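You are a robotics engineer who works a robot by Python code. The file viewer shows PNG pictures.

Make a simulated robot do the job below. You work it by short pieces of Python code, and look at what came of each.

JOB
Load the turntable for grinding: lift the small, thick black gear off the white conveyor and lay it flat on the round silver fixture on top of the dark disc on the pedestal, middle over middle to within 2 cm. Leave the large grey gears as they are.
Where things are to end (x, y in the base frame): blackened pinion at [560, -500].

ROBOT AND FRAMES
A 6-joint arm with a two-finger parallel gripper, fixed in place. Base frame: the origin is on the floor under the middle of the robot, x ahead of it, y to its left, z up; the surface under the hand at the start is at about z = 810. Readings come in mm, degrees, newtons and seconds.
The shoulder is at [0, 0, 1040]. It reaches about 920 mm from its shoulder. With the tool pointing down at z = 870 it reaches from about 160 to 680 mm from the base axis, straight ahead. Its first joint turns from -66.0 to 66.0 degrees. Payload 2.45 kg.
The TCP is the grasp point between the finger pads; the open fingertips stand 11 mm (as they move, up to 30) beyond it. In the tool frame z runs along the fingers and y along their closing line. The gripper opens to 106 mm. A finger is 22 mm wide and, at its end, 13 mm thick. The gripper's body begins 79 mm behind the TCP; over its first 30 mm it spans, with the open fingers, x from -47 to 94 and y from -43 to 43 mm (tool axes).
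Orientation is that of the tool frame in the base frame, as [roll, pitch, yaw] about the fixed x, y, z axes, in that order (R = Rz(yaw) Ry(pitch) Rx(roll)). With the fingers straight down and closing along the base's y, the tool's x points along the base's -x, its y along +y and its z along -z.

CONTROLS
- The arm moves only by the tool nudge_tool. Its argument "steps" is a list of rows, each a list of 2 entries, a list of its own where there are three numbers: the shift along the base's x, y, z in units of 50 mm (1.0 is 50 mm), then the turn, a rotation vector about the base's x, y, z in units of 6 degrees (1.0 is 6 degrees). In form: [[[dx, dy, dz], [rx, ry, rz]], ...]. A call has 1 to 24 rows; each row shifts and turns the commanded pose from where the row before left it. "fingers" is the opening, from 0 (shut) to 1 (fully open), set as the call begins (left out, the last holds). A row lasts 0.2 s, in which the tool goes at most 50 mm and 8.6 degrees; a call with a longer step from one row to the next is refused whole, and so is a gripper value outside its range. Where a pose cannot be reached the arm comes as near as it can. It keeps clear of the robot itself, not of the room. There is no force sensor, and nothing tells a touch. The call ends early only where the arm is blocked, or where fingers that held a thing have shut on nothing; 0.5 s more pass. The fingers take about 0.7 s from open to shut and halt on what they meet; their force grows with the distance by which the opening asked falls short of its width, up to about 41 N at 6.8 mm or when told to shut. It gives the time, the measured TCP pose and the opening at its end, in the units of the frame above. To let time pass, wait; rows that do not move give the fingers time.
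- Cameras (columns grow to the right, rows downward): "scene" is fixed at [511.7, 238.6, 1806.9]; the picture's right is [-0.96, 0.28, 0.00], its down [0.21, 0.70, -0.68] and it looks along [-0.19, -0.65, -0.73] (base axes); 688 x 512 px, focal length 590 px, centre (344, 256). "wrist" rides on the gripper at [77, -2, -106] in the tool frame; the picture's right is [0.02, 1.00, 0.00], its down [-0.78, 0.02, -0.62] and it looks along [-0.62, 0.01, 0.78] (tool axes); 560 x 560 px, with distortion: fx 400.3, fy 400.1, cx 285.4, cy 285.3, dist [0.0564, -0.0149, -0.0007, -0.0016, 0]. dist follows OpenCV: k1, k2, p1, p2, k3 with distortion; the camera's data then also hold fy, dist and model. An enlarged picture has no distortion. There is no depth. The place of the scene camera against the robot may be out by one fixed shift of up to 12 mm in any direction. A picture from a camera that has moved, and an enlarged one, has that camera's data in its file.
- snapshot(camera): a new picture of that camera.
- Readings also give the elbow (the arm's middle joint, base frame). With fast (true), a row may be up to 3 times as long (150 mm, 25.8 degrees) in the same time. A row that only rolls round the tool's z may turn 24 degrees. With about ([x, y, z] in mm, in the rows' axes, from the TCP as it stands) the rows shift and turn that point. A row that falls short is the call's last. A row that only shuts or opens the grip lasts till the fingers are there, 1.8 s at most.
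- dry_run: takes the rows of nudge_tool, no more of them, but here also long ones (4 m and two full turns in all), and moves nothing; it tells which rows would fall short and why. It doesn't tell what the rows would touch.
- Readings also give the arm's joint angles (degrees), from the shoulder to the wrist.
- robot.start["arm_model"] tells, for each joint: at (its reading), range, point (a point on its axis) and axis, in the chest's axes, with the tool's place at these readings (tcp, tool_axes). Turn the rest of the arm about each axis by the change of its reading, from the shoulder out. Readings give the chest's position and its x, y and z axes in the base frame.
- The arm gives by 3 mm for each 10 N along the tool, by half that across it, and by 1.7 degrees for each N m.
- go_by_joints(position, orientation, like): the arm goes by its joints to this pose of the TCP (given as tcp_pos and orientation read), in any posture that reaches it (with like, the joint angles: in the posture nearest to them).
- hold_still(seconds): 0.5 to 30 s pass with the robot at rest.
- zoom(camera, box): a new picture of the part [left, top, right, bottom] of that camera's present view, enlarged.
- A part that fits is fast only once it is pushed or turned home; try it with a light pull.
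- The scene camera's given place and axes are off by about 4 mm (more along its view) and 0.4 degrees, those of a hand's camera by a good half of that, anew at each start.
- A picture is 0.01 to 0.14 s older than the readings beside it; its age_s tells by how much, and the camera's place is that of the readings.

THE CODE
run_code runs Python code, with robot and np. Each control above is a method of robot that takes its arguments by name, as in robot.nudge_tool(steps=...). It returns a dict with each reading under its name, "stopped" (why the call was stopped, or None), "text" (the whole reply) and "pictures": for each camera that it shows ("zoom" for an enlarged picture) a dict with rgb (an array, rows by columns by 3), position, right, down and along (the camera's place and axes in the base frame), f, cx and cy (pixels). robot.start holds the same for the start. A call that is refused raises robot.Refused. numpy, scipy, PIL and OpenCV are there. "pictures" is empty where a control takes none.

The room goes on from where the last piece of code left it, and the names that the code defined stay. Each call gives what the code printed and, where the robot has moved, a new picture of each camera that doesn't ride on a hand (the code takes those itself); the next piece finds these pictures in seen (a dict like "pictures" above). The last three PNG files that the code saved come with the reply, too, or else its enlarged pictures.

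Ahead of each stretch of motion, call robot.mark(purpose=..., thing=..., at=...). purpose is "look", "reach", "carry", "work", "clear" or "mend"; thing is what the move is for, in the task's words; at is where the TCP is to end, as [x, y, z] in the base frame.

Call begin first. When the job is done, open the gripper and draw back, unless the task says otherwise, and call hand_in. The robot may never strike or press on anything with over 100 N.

Request:
begin()

```text
The code runs in /workdir/runs/start0.
t: 0.0
tcp_pos: [295.9, -149.7, 1353.4]
orientation: [180.0, 0.2, -180.0]
finger_gap: 106.1
joint angles: [26.8, 11.9, 0.0, 35.6, 0.0, 90.0, -26.8]
elbow: [53.7, -28.4, 1344.6]
chest position: [0.3, 0.3, 1041.1]
chest axes: [[1.0, 0.0002, 0.0], [-0.0002, 1.0, 0.0], [0.0, 0.0, 1.0]]
at 0 s; pictures: scene
```

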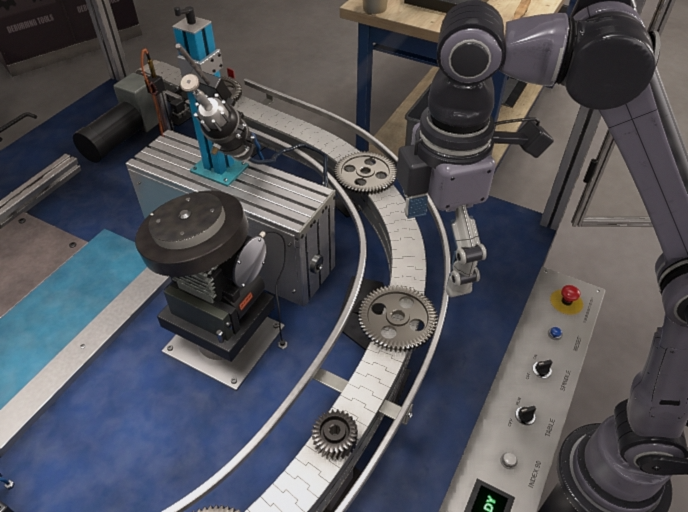

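```python
from PIL import Image
import cv2
s=robot.start
print({k:v for k,v in s.items() if k not in('pictures',)})
for k,p in s['pictures'].items(): print(k,{a:b for a,b in p.items() if a!='rgb'})
w=robot.snapshot(camera='wrist'); print(w['text'])
pw=w['pictures']['wrist']; print({a:b for a,b in pw.items() if a!='rgb'})
Image.fromarray(pw['rgb']).save('w0.png')
z1=robot.zoom(camera='scene',box=[280,390,390,480])['pictures']['zoom']
z2=robot.zoom(camera='scene',box=[120,170,270,290])['pictures']['zoom']
Image.fromarray(z1['rgb']).save('z1.png');Image.fromarray(z2['rgb']).save('z2.png')
print({a:b for a,b in z1.items() if a!='rgb'},z1['rgb'].shape)
print({a:b for a,b in z2.items() if a!='rgb'},z2['rgb'].shape)
```

```text
{'stopped': None, 'text': 't: 0.0\ntcp_pos: [295.9, -149.7, 1353.4]\norientation: [180.0, 0.2, -180.0]\nfinger_gap: 106.1\njoint angles: [26.8, 11.9, 0.0, 35.6, 0.0, 90.0, -26.8]\nelbow: [53.7, -28.4, 1344.6]\nchest position: [0.3, 0.3, 1041.1]\nchest axes: [[1.0, 0.0002, 0.0], [-0.0002, 1.0, 0.0], [0.0, 0.0, 1.0]]', 't': 0.0, 'tcp_pos': [295.9, -149.7, 1353.4], 'orientation': [180.0, 0.2, -180.0], 'finger_gap': 106.1, 'joint angles': [26.8, 11.9, 0.0, 35.6, 0.0, 90.0, -26.8], 'elbow': [53.7, -28.4, 1344.6], 'chest position': [0.3, 0.3, 1041.1], 'chest axes': [[1.0, 0.0002, 0.0], [-0.0002, 1.0, 0.0], [0.0, 0.0, 1.0]], 'arm_model': {'at': [26.82, 11.87, 0.0, 35.56, 0.0, 89.99, -26.84], 'range': [[-64.0, 64.0], [-52.0, 84.0], [0.0, 0.0], [28.0, 167.0], [-164.0, 164.0], [-115.0, 115.0], [-172.0, 172.0]], 'point': [[0.0, 0.0, -115.0], [0.0, 0.0, 0.0], [17.2, -8.7, 91.6], [57.3, -29.0, 305.3], [206.7, -104.5, 539.6], [296.0, -149.7, 539.6], [296.0, -149.7, 475.6]], 'axis': [[0.0, 0.0, -1.0], [0.0, 0.0, 0.0], [0.0, 0.0, 0.0], [0.0, 0.0, 0.0], [0.8924, -0.4512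, 0.0], [0.4512, 0.8924, 0.0001], [0.0001, 0.0, -1.0]], 'slides': [False, False, False, False, False, False, False], 'tcp': [296.0, -149.6, 313.6], 'tool_axes': [[-1.0, -0.0002, -0.0001], [-0.0003, 1.0, 0.0], [0.0001, 0.0, -1.0]]}}
scene {'position': array([ 511.7,  238.6, 1806.9]), 'right': array([-0.9589,  0.2839,  0.    ]), 'down': array([ 0.2085,  0.7044, -0.6785]), 'along': array([-0.1926, -0.6506, -0.7346]), 'f': 589.5, 'cx': 344.0, 'cy': 256.0, 'age_s': 0.025}
wrist {'position': array([ 218.1, -151.1, 1458.1]), 'right': array([-2.320e-02,  9.998e-01,  4.000e-04]), 'down': array([0.7821, 0.0179, 0.6228]), 'along': array([ 0.6227,  0.0148, -0.7823]), 'f': 400.3, 'cx': 285.4, 'cy': 285.3, 'fy': 400.1, 'dist': array([ 0.0564, -0.0149, -0.0007, -0.0016,  0.    ]), 'model': 'radial', 'age_s': 0.031}
taken
{'position': array([ 218.1, -151.1, 1458.1]), 'right': array([-2.320e-02,  9.998e-01,  4.000e-04]), 'down': array([0.7821, 0.0179, 0.6228]), 'along': array([ 0.6227,  0.0148, -0.7823]), 'f': 400.3, 'cx': 285.4, 'cy': 285.3, 'fy': 400.1, 'dist': array([ 0.0564, -0.0149, -0.0007, -0.0016,  0.    ]), 'model': 'radial', 'age_s': 0.031}
{'position': array([ 511.7,  238.6, 1806.9]), 'right': array([-0.9589,  0.2839,  0.    ]), 'down': array([ 0.2085,  0.7044, -0.6785]), 'along': array([-0.1926, -0.6506, -0.7346]), 'f': 3353.5, 'cx': 395.2, 'cy': -762.3, 'age_s': 0.025} (512, 688, 3)
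{'position': array([ 511.7,  238.6, 1806.9]), 'right': array([-0.9589,  0.2839,  0.    ]), 'down': array([ 0.2085,  0.7044, -0.6785]), 'along': array([-0.1926, -0.6506, -0.7346]), 'f': 2515.1, 'cx': 979.7, 'cy': 366.9, 'age_s': 0.025} (512, 688, 3)
at 0 s; pictures: w0.png, z1.png, z2.png
```

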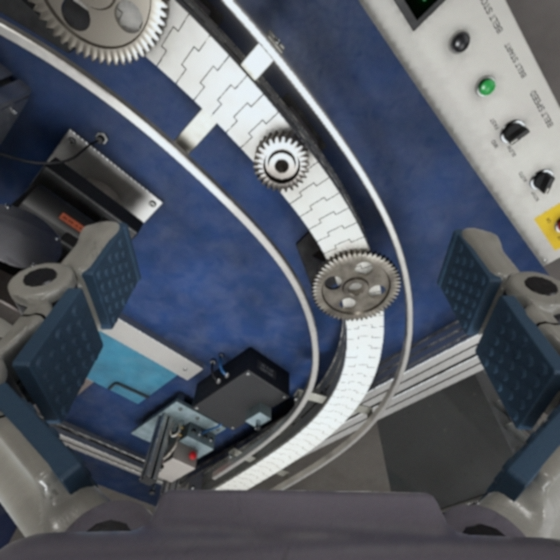

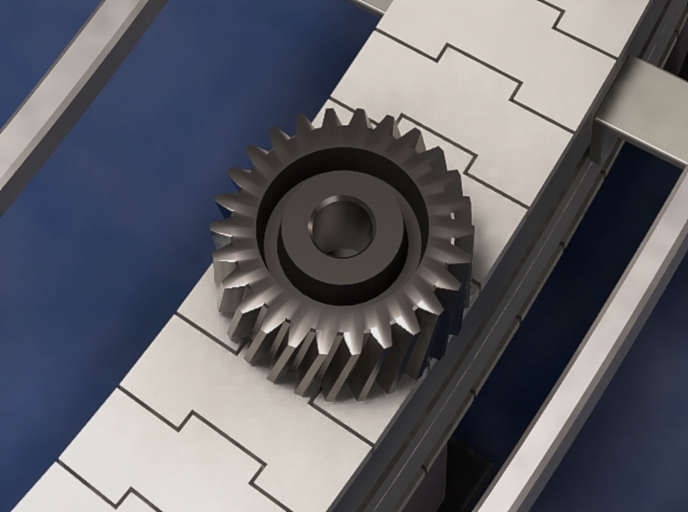

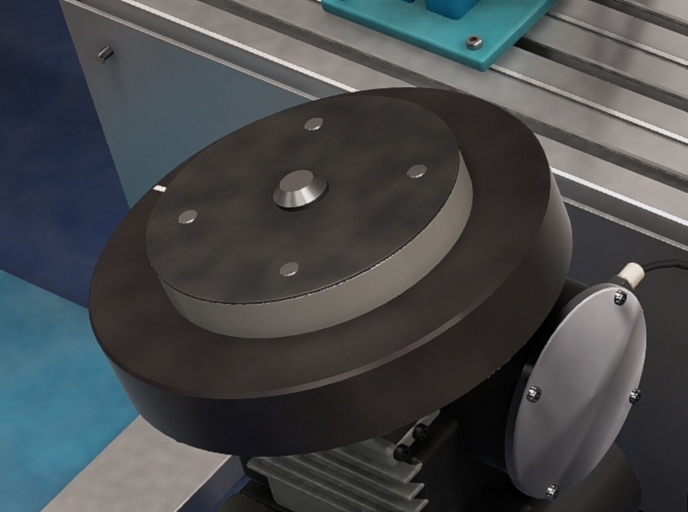

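```python
zw=robot.zoom(camera='wrist',box=[235,115,328,208])['pictures']['zoom']
print({a:b for a,b in zw.items() if a!='rgb'},zw['rgb'].shape)
Image.fromarray(zw['rgb']).save('zw.png')
z3=robot.zoom(camera='scene',box=[100,0,400,224])['pictures']['zoom']
Image.fromarray(z3['rgb']).save('z3.png')
z4=robot.zoom(camera='scene',box=[100,170,400,394])['pictures']['zoom']
Image.fromarray(z4['rgb']).save('z4.png')
def ray(p,u,v):
    if 'dist' in p and p.get('dist') is not None and np.any(p['dist']):
        K=np.array([[p['f'],0,p['cx']],[0,p.get('fy',p['f']),p['cy']],[0,0,1]])
        x,y=cv2.undistortPoints(np.array([[[u,v]]],float),K,np.array(p['dist'])).ravel()
    else:
        x=(u-p['cx'])/p['f'];y=(v-p['cy'])/p.get('fy',p['f'])
    d=p['along']+x*p['right']+y*p['down'];return np.array(p['position']),d/np.linalg.norm(d)
def atz(p,u,v,z):
    o,d=ray(p,u,v);return o+d*(z-o[2])/d[2]
def proj(p,X):
    X=np.atleast_2d(X)-p['position'];zz=X@p['along'];x=X@p['right']/zz;y=X@p['down']/zz
    if 'dist' in p and p.get('dist') is not None:
        k1,k2,p1,p2,k3=p['dist'];r2=x*x+y*y;g=1+k1*r2+k2*r2**2+k3*r2**3
        x,y=x*g+2*p1*x*y+p2*(r2+2*x*x),y*g+p1*(r2+2*y*y)+2*p2*x*y
    return np.c_[p['cx']+p['f']*x,p['cy']+p.get('fy',p['f'])*y]
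def tri(rs):
    A=np.zeros((3,3));b=np.zeros(3)
    for o,d in rs:
        M=np.eye(3)-np.outer(d,d);A+=M;b+=M@o
    X=np.linalg.solve(A,b);return X,[np.linalg.norm(np.cross(X-o,d)) for o,d in rs]
for z in range(1000,1200,20): print(z,atz(z2,300,192,z))
```

```text
{'position': array([ 218.1, -151.1, 1458.1]), 'right': array([-2.320e-02,  9.998e-01,  4.000e-04]), 'down': array([0.7821, 0.0179, 0.6228]), 'along': array([ 0.6227,  0.0148, -0.7823]), 'f': 2417.7, 'cx': 303.0, 'cy': 1021.7, 'age_s': 0.031} (560, 560, 3)
1000 [ 572.78697993 -672.6405337  1000.        ]
1020 [ 571.27286468 -650.05432639 1020.        ]
1040 [ 569.75874942 -627.46811909 1040.        ]
1060 [ 568.24463417 -604.88191178 1060.        ]
1080 [ 566.73051891 -582.29570448 1080.        ]
1100 [ 565.21640366 -559.70949717 1100.        ]
1120 [ 563.70228841 -537.12328987 1120.        ]
1140 [ 562.18817315 -514.53708257 1140.        ]
1160 [ 560.6740579  -491.95087526 1160.        ]
1180 [ 559.15994264 -469.36466796 1180.        ]
at 0 s; pictures: zw.png, z3.png, z4.png
```

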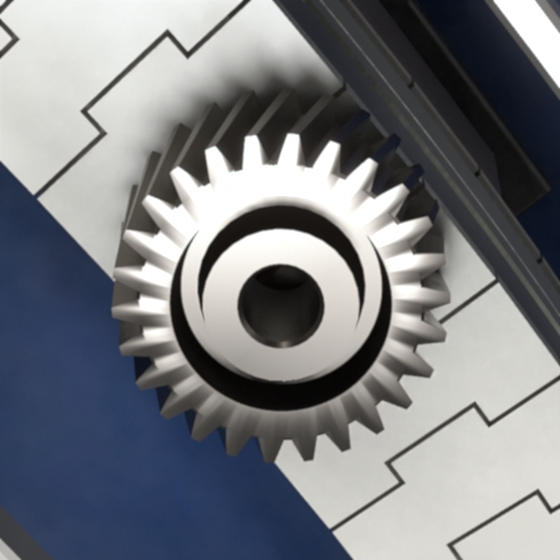

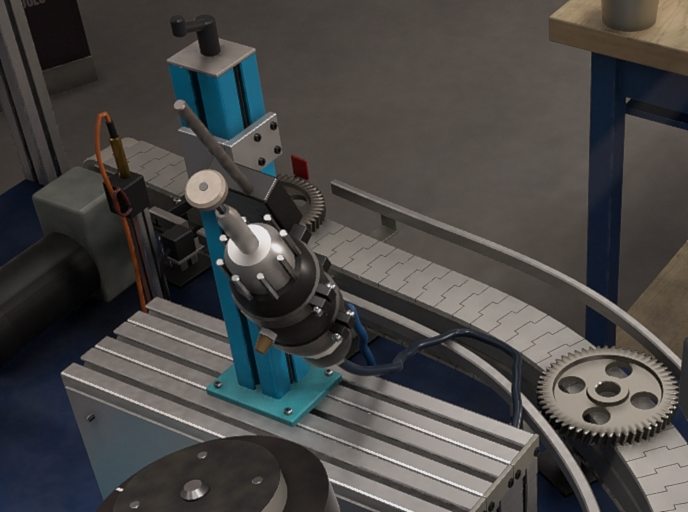

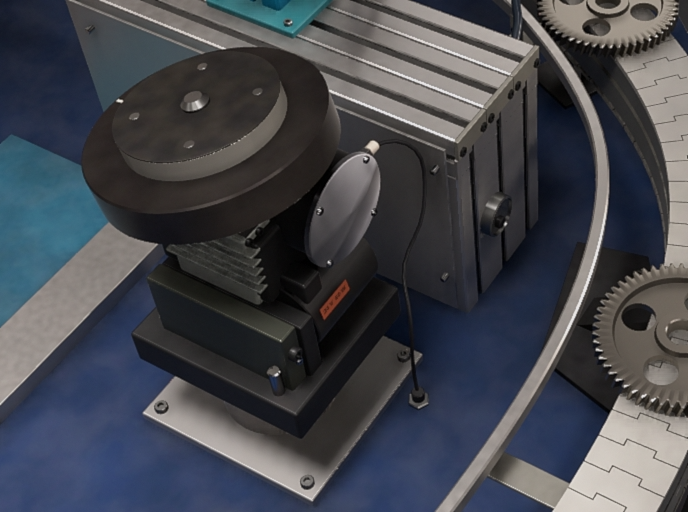

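```python
X,e=tri([ray(z1,341.5,226.5),ray(zw,281.5,305.5)]);print('hub top',X,e)
zt=X[2]
tips_w=[(293,134),(253,136),(212,148),(175,169),(146,198),(126,233),(115,272),(112,312),(119,350),(137,385),(162,415),(195,440),(231,456),(270,462),(310,460),(349,449),(383,430),(411,404),(432,373),(445,337),(449,299),(444,259),(430,221),(406,187),(373,161),(335,142)]
tips_s=[(360,109),(330,109),(301,115),(273,128),(248,147),(229,171),(216,198),(211,227),(213,256),(223,284),(240,310),(263,331),(291,346),(322,354),(355,355),(387,348),(416,333),(441,312),(459,287),(470,259),(474,229),(470,199),(459,171),(442,148),(418,129),(390,116)]
def circ(P):
    A=np.c_[2*P[:,:2],np.ones(len(P))];b=(P[:,:2]**2).sum(1);c=np.linalg.lstsq(A,b,rcond=None)[0];r=np.sqrt(c[2]+c[0]**2+c[1]**2)
    return c[:2].round(1),round(r,2),np.std(np.linalg.norm(P[:,:2]-c[:2],axis=1)).round(2)
for z in [zt-20,zt-10,zt-5,zt,zt+10]:
    print(z,circ(np.array([atz(zw,*t,z) for t in tips_w])),circ(np.array([atz(z1,*t,z) for t in tips_s])))
print('hub',circ(np.array([atz(zw,*t,zt) for t in [(203,305),(360,305),(281,228),(281,381)]])))
print('bore',circ(np.array([atz(zw,*t,zt) for t in [(238,305),(325,305),(281,264),(281,348)]])))
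ps=s['pictures']['scene']
print('big gear',tri([ray(ps,398,314),ray(pw,88,-10)]))
za=robot.zoom(camera='scene',box=[300,340,440,445])['pictures']['zoom']
zb=robot.zoom(camera='wrist',box=[150,20,320,190])['pictures']['zoom']
Image.fromarray(za['rgb']).save('za.png');Image.fromarray(zb['rgb']).save('zb.png')
```

```text
hub top [ 409.35367513 -151.92588043  988.39379627] [np.float64(1.5678431004669957), np.float64(1.5678431004669935)]
968.3937962695851 (array([ 416.3, -151. ]), np.float64(35.5), np.float64(0.15)) (array([ 407.7, -162.2]), np.float64(35.26), np.float64(0.13))
978.3937962695851 (array([ 412.2, -151. ]), np.float64(34.77), np.float64(0.14)) (array([ 408.9, -157.4]), np.float64(34.84), np.float64(0.13))
983.3937962695851 (array([ 410.2, -151. ]), np.float64(34.41), np.float64(0.14)) (array([ 409.5, -155.1]), np.float64(34.63), np.float64(0.13))
988.3937962695851 (array([ 408.2, -151. ]), np.float64(34.05), np.float64(0.14)) (array([ 410.2, -152.7]), np.float64(34.42), np.float64(0.12))
998.3937962695851 (array([ 404.1, -151. ]), np.float64(33.32), np.float64(0.14)) (array([ 411.4, -147.9]), np.float64(34.0), np.float64(0.12))
hub (array([ 408.3, -150.8]), np.float64(15.84), np.float64(0.06))
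bore (array([ 408.4, -150.8]), np.float64(8.74), np.float64(0.01))
big gear (array([ 246.56816625, -331.31265512,  986.87698304]), [np.float64(1.7503652177343751), np.float64(1.7503652177344098)])
at 0 s; pictures: za.png, zb.png
```

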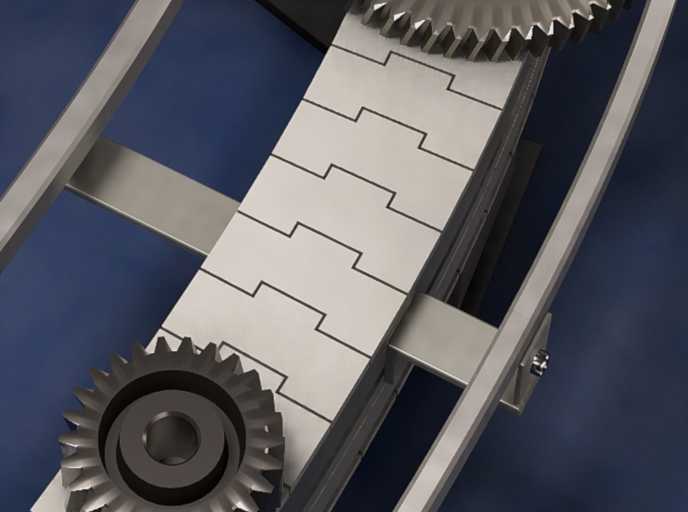

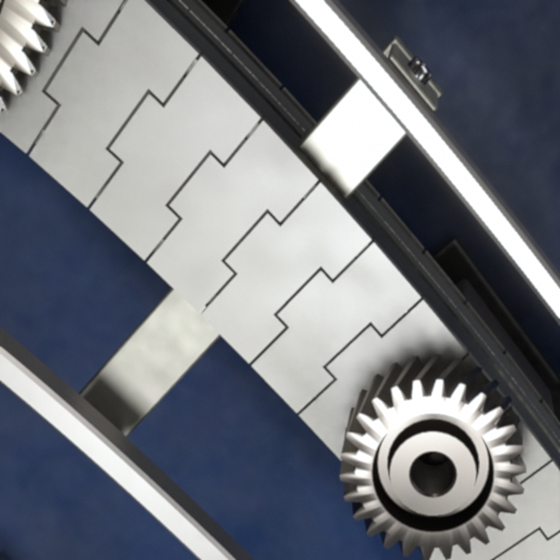

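```python
pairs=[((161,327),(298,413)),((331,421),(422,299)),((201,269),(251,362)),((371,357),(373,242)),((238,212),(204,309)),((407,294),(319,181)),((271,155),(147,261)),((441,232),(261,119)),((302,100),(90,208)),((471,170),(199,57)),((541,362),(421,71))]
for a,b in pairs:
    X,e=tri([ray(za,*a),ray(zb,*b)]);print(X.round(1),round(e[0],2))
# fixture
fx=[(146,238),(160,192),(200,150),(260,116),(330,97),(400,98),(445,120),(460,158),(445,203),(400,248),(340,281),(270,301),(210,301),(165,280)]
for z in (1140,1150,1160):
    print(z,circ(np.array([atz(z2,*t,z) for t in fx])),circ(np.array([atz(z2,*t,z) for t in [(314,124),(416,172),(289,270),(187,217)]])))
zc=robot.zoom(camera='scene',box=[160,196,210,233])['pictures']['zoom']
Image.fromarray(zc['rgb']).save('zc.png')
zd=robot.zoom(camera='wrist',box=[0,20,260,280])['pictures']['zoom']
Image.fromarray(zd['rgb']).save('zd.png')
```

```text
[ 398.4 -203.4  959.8] 1.71
[ 356.  -156.8  960.4] 1.23
[ 380.  -219.9  959.7] 1.78
[ 337.1 -173.9  961.3] 1.03
[ 362.  -235.8  960.4] 2.41
[ 318.5 -192.1  960.8] 1.12
[ 345.5 -253.7  961.4] 1.73
[ 300.3 -210.5  961. ] 1.04
[ 328.9 -271.2  961.8] 1.81
[ 283.  -229.1  962.3] 1.09
[ 285.3 -157.6  960.2] 0.68
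1140 (array([ 560.6, -512.9]), np.float64(57.79), np.float64(4.62)) (array([ 561.4, -512.6]), np.float64(42.32), np.float64(1.38))
1150 (array([ 559.8, -501.6]), np.float64(56.92), np.float64(4.55)) (array([ 560.6, -501.4]), np.float64(41.69), np.float64(1.36))
1160 (array([ 559.1, -490.3]), np.float64(56.05), np.float64(4.48)) (array([ 559.9, -490.1]), np.float64(41.06), np.float64(1.34))
at 0 s; pictures: zc.png, zd.png
```

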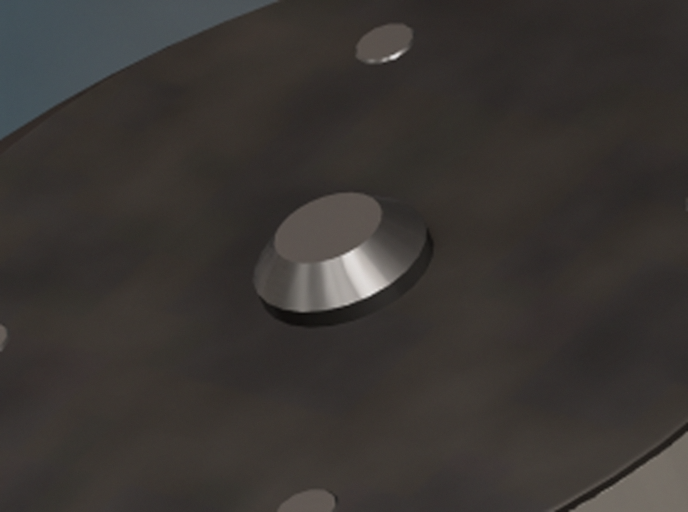

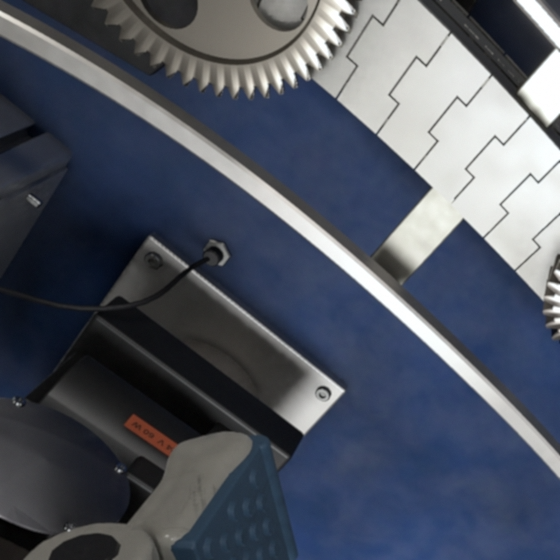

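```python
zf=robot.zoom(camera='scene',box=[140,182,230,249])['pictures']['zoom']
print({a:b for a,b in zf.items() if a!='rgb'})
im=(np.clip((zf['rgb']/255.)**0.6*1.5,0,1)*255).astype(np.uint8)
big=cv2.resize(im,None,fx=2,fy=2,interpolation=cv2.INTER_CUBIC)
Image.fromarray(big).save('zf.png')
```

```text
{'position': array([ 511.7,  238.6, 1806.9]), 'right': array([-0.9589,  0.2839,  0.    ]), 'down': array([ 0.2085,  0.7044, -0.6785]), 'along': array([-0.1926, -0.6506, -0.7346]), 'f': 4504.7, 'cx': 1559.0, 'cy': 565.5, 'age_s': 0.025}
at 0 s; pictures: zf.png
```

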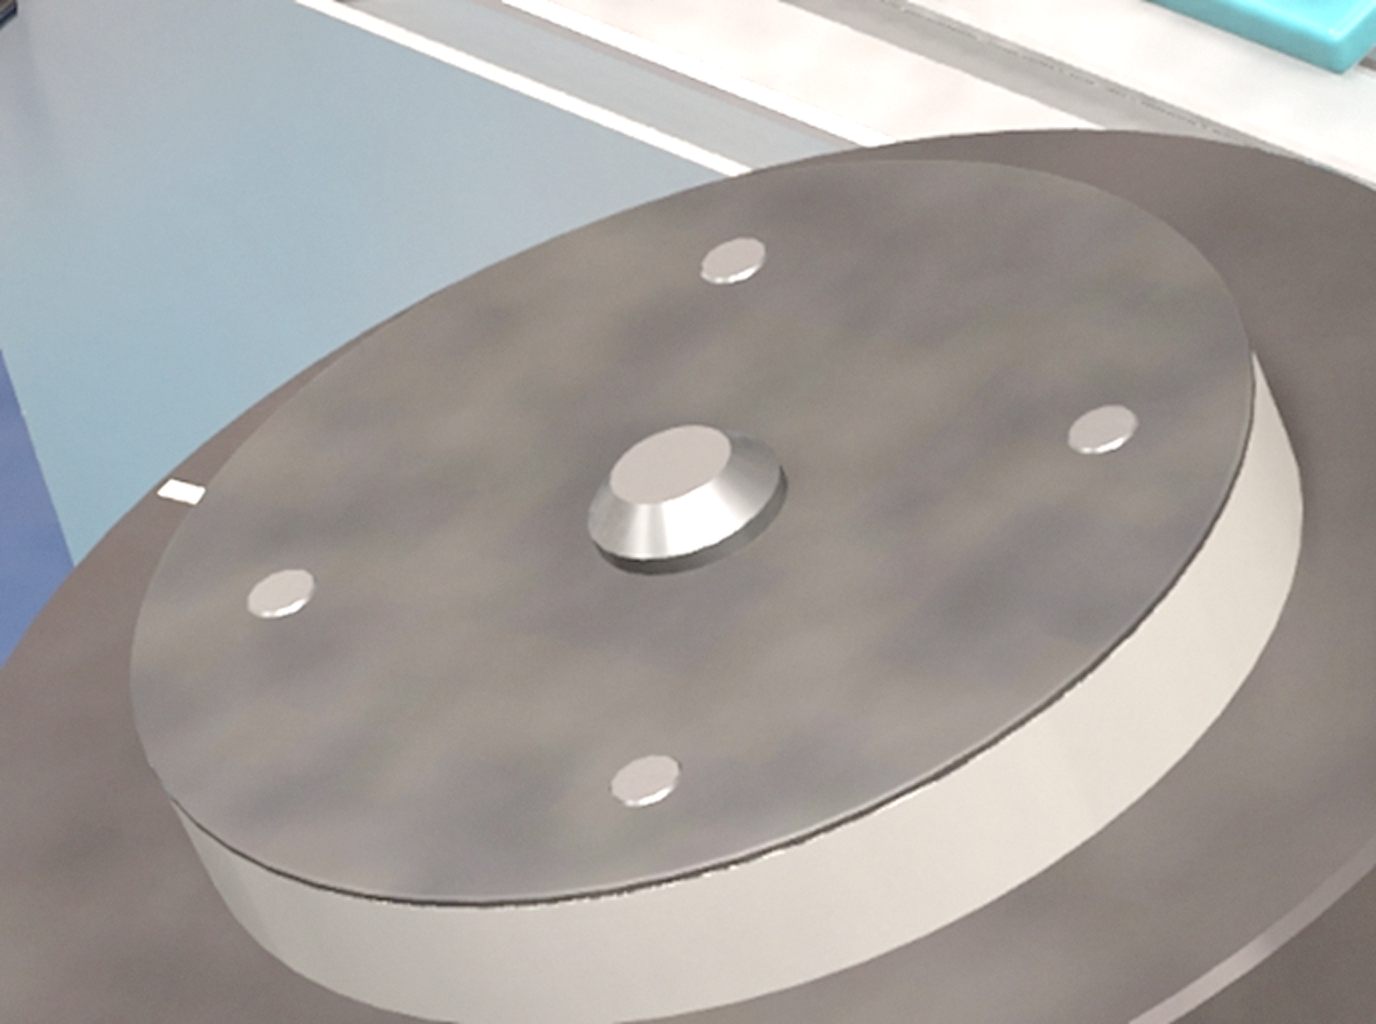

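```python
from scipy.optimize import least_squares
from scipy.spatial.transform import Rotation as Rot
h=lambda L:[((u-0.5)/2,(v-0.5)/2) for u,v in L]
rim=h([(131,680),(150,585),(204,492),(290,397),(430,297),(560,235),(740,177),(900,159),(1040,172),(1150,215),(1225,290),(1251,380),(1225,495),(1130,632),(1000,733),(850,812),(700,869),(480,900),(320,884),(220,840),(160,780)])
scr=h([(733,258),(1103,427),(645,778),(281,591)])
def onplane(p,uv,C,n):
    o,d=ray(p,*uv);return o+d*((C-o)@n)/(d@n)
def nrm(a,b):
    n=np.array([a,b,1.]);return n/np.linalg.norm(n)
def res(x):
    C=np.array([x[0],-500,x[1]]);n=nrm(x[2],x[3])
    return [np.linalg.norm(onplane(zf,t,C,n)-C)-x[4] for t in rim]
r=least_squares(res,[560,1150,0.1,-0.1,60]);print(r.x,np.std(r.fun));n=nrm(*r.x[2:4]);C=np.array([r.x[0],-500,r.x[1]])
print(n,np.degrees(np.arccos(n[2])),np.degrees(np.arctan2(n[1],n[0])))
S=np.array([onplane(zf,t,C+0.5*n,n) for t in scr]);print(S-C,np.linalg.norm(S-C,axis=1),np.linalg.norm(S-np.roll(S,1,0),axis=1))
for name,pts in (('top',[(610,482),(730,448),(690,425),(650,504),(640,438),(700,489)]),('shoulder',[(588,520),(781,470),(640,557),(720,540),(760,510),(600,545)]),('base',[(787,485),(650,574),(730,553),(770,520),(603,556)])):
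    def rr(x):
        c=C+x[0]*n
        return [np.linalg.norm(onplane(zf,t,c,n)-c)-x[1] for t in h(pts)]
    q=least_squares(rr,[3,7]);print(name,q.x,q.fun.round(2))
# base plate direction
for t in [(160,407),(307,482),(403,355)]: print(atz(z4,*t,820))
print(tri([ray(z4,307,482),ray(zd,323,394)]),tri([ray(z4,403,355),ray(zd,153,260)]))
```

```text
[ 5.60584920e+02  1.15141937e+03  1.42624428e-01 -1.21182628e-01
  6.07221110e+01] 0.20348413798975515
[ 0.14019034 -0.11911447  0.98293357] 10.600552875302329 -40.35330821686055
[[ -8.40032132 -43.92553395  -3.61623923]
 [-43.54990115   7.42149532   7.61931744]
 [  8.56324692  43.33759222   4.53911648]
 [ 43.57693276  -7.87530785  -6.66080425]] [44.86752854 44.82997302 44.40810372 44.78097649] [63.32869113 63.23170179 63.36587296 63.04091968]
top [6.8510609  6.59782648] [-0.14 -0.09 -0.17 -0.02  0.28  0.14]
shoulder [ 2.64755791 10.38348255] [-0.03  0.15 -0.19  0.12 -0.02 -0.04]
base [ 0.562817   10.37157554] [ 0.08  0.09  0.04 -0.17 -0.04]
[ 657.10418555 -494.8156688   820.        ]
[ 546.34409918 -384.42073905  820.        ]
[ 442.45409951 -489.29414513  820.        ]
(array([ 544.50497993, -371.44595356,  835.77703386]), [np.float64(2.8336313419104964), np.float64(2.833631341910393)]) (array([ 442.37800679, -472.68241297,  837.04848169]), [np.float64(3.540226560328743), np.float64(3.5402265603289482)])
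at 0 s; pictures: none, as the robot has not moved
```

```python
ze=robot.zoom(camera='scene',box=[370,385,440,437])['pictures']['zoom']
zg=robot.zoom(camera='wrist',box=[230,15,305,90])['pictures']['zoom']
Image.fromarray(ze['rgb']).save('ze.png');Image.fromarray(zg['rgb']).save('zg.png')
zh=robot.zoom(camera='scene',box=[340,100,610,301])['pictures']['zoom']
Image.fromarray(zh['rgb']).save('zh.png')
def Rm(o): return Rot.from_euler('xyz',o,degrees=True).as_matrix()
def toolR(axis,az,tilt):
    # fingers tilted by 'tilt' from -axis toward azimuth az, camera on top
    hdir=np.array([np.cos(np.radians(az)),np.sin(np.radians(az)),0.]);hdir-=axis*(hdir@axis);hdir/=np.linalg.norm(hdir)
    t=np.radians(tilt);z=hdir*np.sin(t)-axis*np.cos(t);x=hdir*np.cos(t)+axis*np.sin(t)
    return np.c_[x,np.cross(z,x),z]
R00=np.array([[0,0,1.],[0,1,0],[-1,0,0]])
def fk(q):
    j1,j2,_,j4,j5,j6,j7=np.radians(q)
    B=Rot.from_rotvec([0,0,-j1]).as_matrix()
    W=B@np.array([312*np.sin(j2)+288*np.sin(j4)+100,0,312*np.cos(j2)+288*np.cos(j4)])+[0,0,1040]
    R=B@Rot.from_euler('XYX',[j5,j6,j7]).as_matrix()@R00
    return W+226*R[:,2],R
def ik(P,R):
    W=np.array(P)-226*R[:,2]-[0,0,1040];j1=-np.arctan2(W[1],W[0]);r=np.hypot(*W[:2])-100;D=np.hypot(r,W[2])
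    if D>600: return None
    a=np.arctan2(r,W[2]);j2=a-np.arccos((312**2+D*D-288**2)/(2*312*D));j4=a+np.arccos((288**2+D*D-312**2)/(2*288*D))
    e=Rot.from_matrix(Rot.from_rotvec([0,0,j1]).as_matrix()@R@R00.T).as_euler('XYX')
    return np.degrees([j1,j2,0,j4,*e]).round(1)
P0=np.array(s['tcp_pos']);R0=Rm(s['orientation'])
print(fk(s['joint angles']),ik(P0,R0))
up=np.array([0,0,1.])
for az in (-50,0,20,40):
    print('pick',az,ik([409,-151,982],toolR(up,az,55)))
for tilt in (48,50,52,54,56,58):
  for az in (-55,-32,-28,-22):
    print('place',tilt,az,ik(C+22*n,toolR(n,az,tilt)),ik(C+50*n,toolR(n,az,tilt)))
# open finger pads in tool frame
def totool(p,uv,y,P,R):
    o,d=ray(p,*uv);o=R.T@(o-P);d=R.T@d;return (o+d*(y-o[1])/d[1]).round(1)
print([totool(pw,t,-53,P0,R0) for t in [(126,224),(141,276),(107,329),(82,277)]])
print([totool(pw,t,53,P0,R0) for t in [(456,231),(438,282),(467,335),(495,286)]])
```

```text
(array([ 296.32699634, -149.68553677, 1353.46782253]), array([[-1.00000000e+00, -7.30473184e-17,  1.98193865e-16],
       [ 2.29898558e-17,  1.00000000e+00, -1.00114925e-16],
       [-1.11022302e-16, -8.32667268e-17, -1.00000000e+00]])) [ 26.9  11.6   0.   35.7   0.1  89.8 -26.9]
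pick -50 [   1.8    5.4    0.   146.1  -46.8   56.9 -117.2]
pick 0 [ 34.    2.    0.  146.5  38.6  47.2 130.4]
pick 20 [ 42.4   9.7   0.  145.   51.7  67.7 106.7]
pick 40 [ 45.3  18.5   0.  141.1  54.9  86.2  92.7]
place 48 -55 None None
place 48 -32 None None
place 48 -28 None None
place 48 -22 None None
place 50 -55 None None
place 50 -32 [ 44.4  57.4   0.   61.   11.5  51.9 164.1] None
place 50 -28 None None
place 50 -22 None None
place 52 -55 [  37.8   51.9    0.    67.8  -17.2   51.3 -157.7] None
place 52 -32 [ 44.5  50.3   0.   69.   12.3  50.  163.6] None
place 52 -28 [ 45.7  52.1   0.   67.5  17.1  51.4 157.2] None
place 52 -22 None None
place 54 -55 [  37.6   48.1    0.    72.3  -18.3   49.5 -156.9] None
place 54 -32 [ 44.6  46.9   0.   73.1  13.2  48.1 162.9] None
place 54 -28 [ 45.8  48.3   0.   72.1  18.3  49.6 156.3] None
place 54 -22 [ 47.5  51.6   0.   69.3  25.1  52.6 147.2] None
place 56 -55 [  37.5   45.4    0.    75.7  -19.5   47.7 -156. ] [  37.5   53.2    0.    62.9  -19.5   47.7 -156. ]
place 56 -32 [ 44.7  44.3   0.   76.3  14.1  46.2 162.2] [ 44.7  50.9   0.   64.9  14.1  46.2 162.3]
place 56 -28 [ 46.   45.5   0.   75.5  19.5  47.8 155.4] [ 45.9  53.7   0.   62.4  19.4  47.8 155.5]
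place 56 -22 [ 47.7  48.2   0.   73.4  26.7  51.  146.1] None
place 58 -55 [  37.4   43.2    0.    78.5  -20.8   45.9 -155.1] [  37.4   48.2    0.    68.8  -20.7   45.9 -155.1]
place 58 -32 [ 44.8  42.2   0.   79.1  15.1  44.4 161.5] [ 44.8  46.8   0.   69.8  15.   44.4 161.5]
place 58 -28 [ 46.1  43.3   0.   78.3  20.8  46.  154.5] [ 46.1  48.4   0.   68.5  20.7  46.  154.5]
place 58 -22 [ 47.9  45.8   0.   76.6  28.3  49.4 144.9] [ 47.8  52.8   0.   64.7  28.2  49.4 145. ]
[array([  8.4, -53. ,  13.9]), array([-14.3, -53. ,  15.2]), array([ -9.7, -53. , -17.5]), array([ 12. , -53. , -20.3])]
[array([14.3, 53. ,  3.6]), array([-6.2, 53. ,  4.1]), array([ -4.9,  53. , -22.4]), array([ 15.2,  53. , -25. ])]
at 0 s; pictures: ze.png, zg.png, zh.png
```

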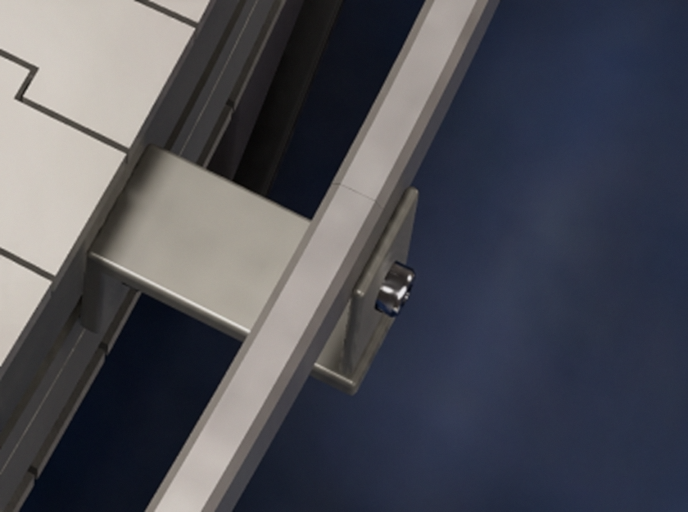

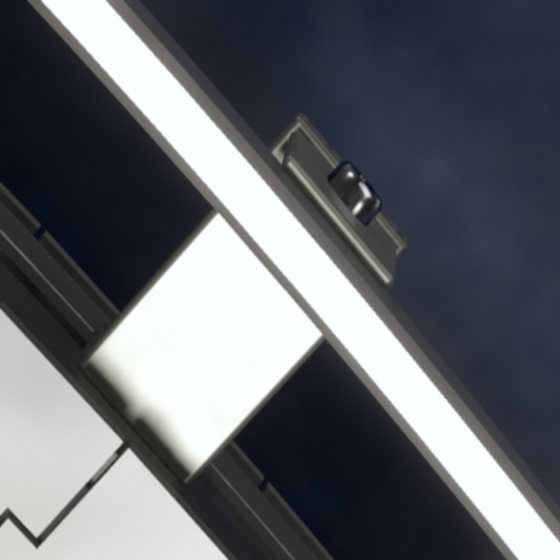

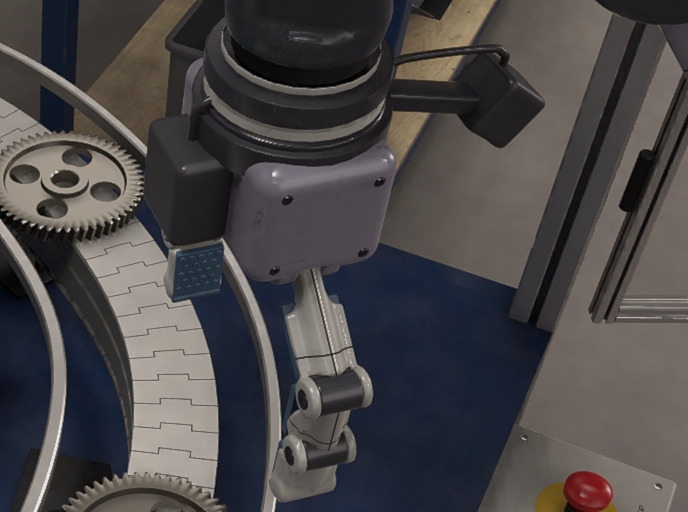

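```python
for a,b in [((415,189),(283,160)),((359,293),(389,282)),((355,392),(406,245)),((150,147),(85,360)),((91,255),(190,480))]:
    X,e=tri([ray(ze,*a),ray(zg,*b)]);print(X.round(1),round(e[0],2))
# rails at z=980
print('outer',[atz(ze,*t,980).round() for t in [(455,0),(355,192),(180,511)]],[atz(zg,*t,980).round() for t in [(75,0),(255,205),(545,559)]])
print('inner',[atz(za,*t,980).round() for t in [(152,0),(0,255)]],[atz(zb,*t,980).round() for t in [(0,350),(230,560)]])
print('z1 rails',[atz(z1,*t,980).round() for t in [(122,0),(0,160),(688,190),(490,511)]])
print('z1 belt',[atz(z1,*t,960).round() for t in [(393,0),(12,511),(650,0),(327,511)]])
for pt in [(0,53,11),(0,-53,11),(-47,43,-79),(-47,0,-79),(-47,0,-109),(77,-2,-106),(-60,0,-110),(-60,0,-150)]:
    print(pt,proj(zh,P0+R0@np.array(pt)).round())
def rows_to(Pa,Ra,Pb,Rb,N=1):
    d=(np.array(Pb)-Pa)/50/N;r=np.degrees(Rot.from_matrix(Rb@Ra.T).as_rotvec())/6/N
    return [[d.tolist(),r.tolist()]]*N
def chain(poses):
    out=[]
    for (Pa,Ra),(Pb,Rb) in zip(poses[:-1],poses[1:]): out+=rows_to(Pa,Ra,Pb,Rb)
    return out
for tilt in (52,54,56,58,60):
    Rg=toolR(up,38,tilt);Rp=toolR(n,-32,tilt)
    L=[(P0,R0),(np.array([380,-175,1060.]),Rg),(np.array([409,-151,982.]),Rg),(np.array([409,-151,1060.]),Rg),(np.array([480,-330,1230.]),toolR(up,0,tilt)),(C+45*n,Rp),(C+35*n,Rp),(C+20*n,Rp)]
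    print(tilt,robot.dry_run(steps=chain(L))['text'])
```

```text
[ 279.7 -167.6  971.9] 0.44
[ 294.4 -152.9  972. ] 0.77
[ 293.8 -150.4  943.4] 0.58
[ 310.7 -199.4  944.9] 1.65
[ 326.6 -183.7  945.3] 1.38
outer [array([ 264., -194.,  980.]), array([ 292., -166.,  980.]), array([ 336., -124.,  980.])] [array([ 261., -194.,  980.]), array([ 284., -171.,  980.]), array([ 328., -129.,  980.])]
inner [array([ 371., -315.,  980.]), array([ 445., -234.,  980.])] [array([ 370., -303.,  980.]), array([ 448., -229.,  980.])]
z1 rails [array([ 449., -239.,  980.]), array([ 492., -202.,  980.]), array([ 318., -141.,  980.]), array([395., -74., 980.])]
z1 belt [array([ 374., -229.,  960.]), array([ 508., -116.,  960.]), array([ 304., -208.,  960.]), array([432., -93., 960.])]
(0, 53, 11) [[289. 482.]]
(0, -53, 11) [[193. 306.]]
(-47, 43, -79) [[191. 328.]]
(-47, 0, -79) [[149. 251.]]
(-47, 0, -109) [[155. 188.]]
(77, -2, -106) [[462. 132.]]
(-60, 0, -110) [[121. 192.]]
(-60, 0, -150) [[128.  99.]]
52 would fall short: row 5 (row 5: the arm is stretched; short by 11.0 mm and 2.0 degrees; another posture of the arm reaches the last pose)
54 every row is in reach
56 every row is in reach
58 every row is in reach
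60 every row is in reach
at 0 s; pictures: scene
```

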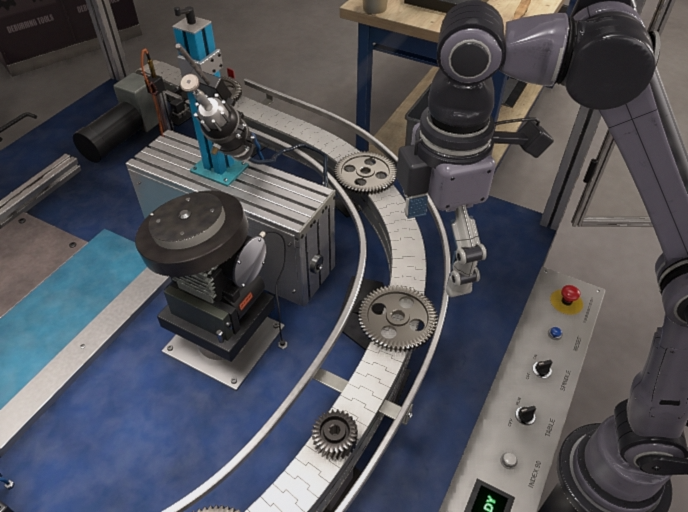

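```python
from scipy.spatial.transform import Slerp
def prof(N,ramp):
    v=np.minimum(1,np.minimum((np.arange(N)+0.7)/ramp,(N-np.arange(N)-0.3)/ramp));return np.r_[0,np.cumsum(v)/v.sum()]
def line(Pa,Ra,Pb,Rb,N,ramp=3):
    sl=Slerp([0,1],Rot.from_matrix([Ra,Rb]))
    return [(Pa+(Pb-Pa)*t,sl(min(t,1)).as_matrix()) for t in prof(N,ramp)]
def chk(rows): return max(np.linalg.norm(r[0])*50 for r in rows),max(np.linalg.norm(r[1])*6 for r in rows)
TILT=56;AZ=42
Rg=toolR(up,AZ,TILT);hd=np.array([np.cos(np.radians(AZ)),np.sin(np.radians(AZ)),0])
G=np.array([409,-151.3,984.])
Ppre=G-42*hd+45*up
L=line(P0,R0,Ppre,Rg,22,4);rows=chain(L);print(chk(rows))
for P,R in L[::3]: print(P.round(),ik(P,R))
dr=robot.dry_run(steps=rows)['text'];print(dr)
if dr.startswith('every') and chk(rows)[1]<8.55:
    robot.mark(purpose='reach',thing='small, thick black gear',at=G.tolist())
    r1=robot.nudge_tool(steps=rows,fingers=0.83);print(r1['text'],Ppre)
    Pc,Rc=Ppre.copy(),Rg.copy()
    w1=robot.snapshot(camera='wrist')['pictures']['wrist'];Image.fromarray(w1['rgb']).save('w1.png')
    s1=robot.zoom(camera='scene',box=[280,300,480,480])['pictures']['zoom'];Image.fromarray(s1['rgb']).save('s1.png')
```

```text
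(np.float64(18.254988058199093), np.float64(7.779477984784662))
[ 296. -150. 1353.] [ 26.9  11.6   0.   35.7   0.1  89.8 -26.9]
[ 302. -152. 1331.] [ 29.1   9.5   0.   43.6   3.5  93.3 -20.3]
[ 315. -156. 1279.] [ 34.2   7.5   0.   59.2  12.3 100.2  -4.5]
[ 328. -161. 1226.] [ 39.4   6.9   0.   74.2  22.4 105.1  13.2]
[ 341. -166. 1174.] [ 44.1   7.1   0.   89.   33.1 107.   32.5]
[ 355. -171. 1121.] [ 48.1   8.1   0.  104.   43.3 105.2  52.7]
[ 368. -176. 1068.] [ 50.9  10.2   0.  119.3  51.7  99.7  73. ]
[ 377. -179. 1032.] [ 51.9  12.6   0.  130.   55.7  93.9  86.6]
every row is in reach
t: 4.8
tcp_pos: [376.9, -179.3, 1029.2]
orientation: [-179.8, -56.2, 41.9]
finger_gap: 87.9
joint angles: [52.1, 12.8, 0.0, 131.0, 56.2, 93.4, 87.8]
elbow: [44.6, -54.4, 1344.3]
joints allow a turn about the tool's z of: [80.0, -260.0]
chest position: [0.3, 0.3, 1041.1]
chest axes: [[1.0, 0.0, 0.0], [0.0, 1.0, 0.0], [0.0, 0.0, 1.0]] [ 377.78791733 -179.40348547 1029.        ]
at 5 s; pictures: scene, w1.png, s1.png
```

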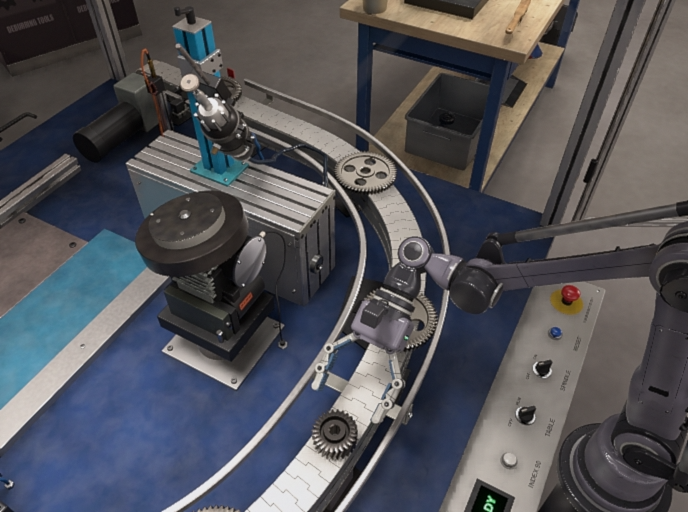

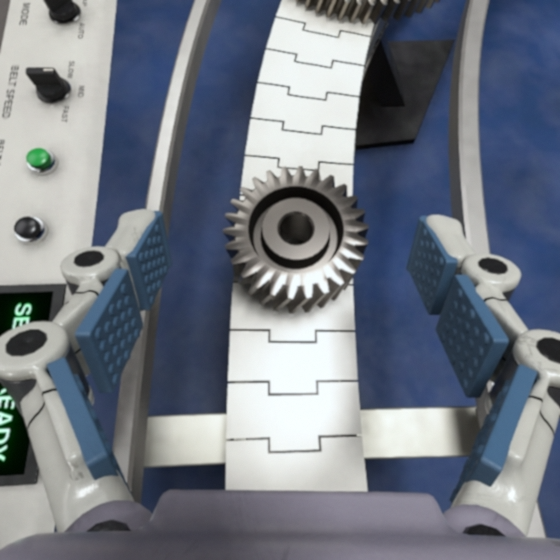

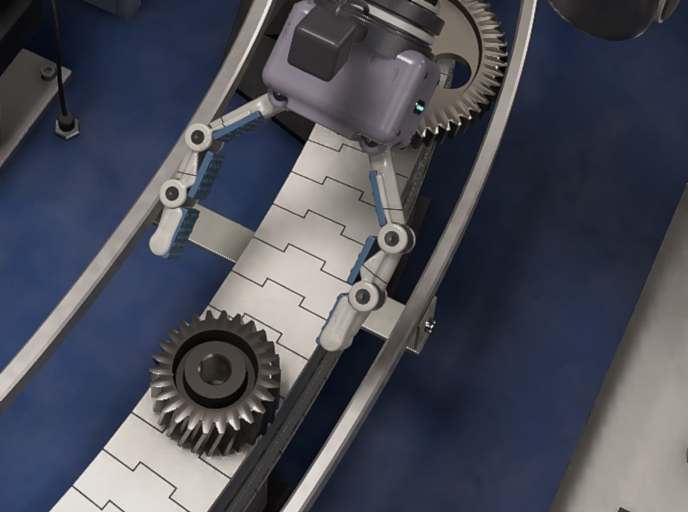

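```python
wa=robot.zoom(camera='wrist',box=[205,145,390,330])['pictures']['zoom'];Image.fromarray(cv2.resize(wa['rgb'],None,fx=2,fy=2,interpolation=cv2.INTER_CUBIC)).save('wa.png')
wl=robot.zoom(camera='wrist',box=[50,190,190,330])['pictures']['zoom']
wr=robot.zoom(camera='wrist',box=[390,190,530,330])['pictures']['zoom']
Image.fromarray(np.hstack([wl['rgb'],wr['rgb']])).save('wlr.png')
sa=robot.zoom(camera='scene',box=[300,350,420,465])['pictures']['zoom'];Image.fromarray(cv2.resize(sa['rgb'],None,fx=2,fy=2,interpolation=cv2.INTER_CUBIC)).save('sa.png')
print(w1['position'],w1['along'])
```

```text
[ 343.5 -207.6 1151. ] [ 0.2358  0.1949 -0.9521]
at 5 s; pictures: wa.png, wlr.png, sa.png
```

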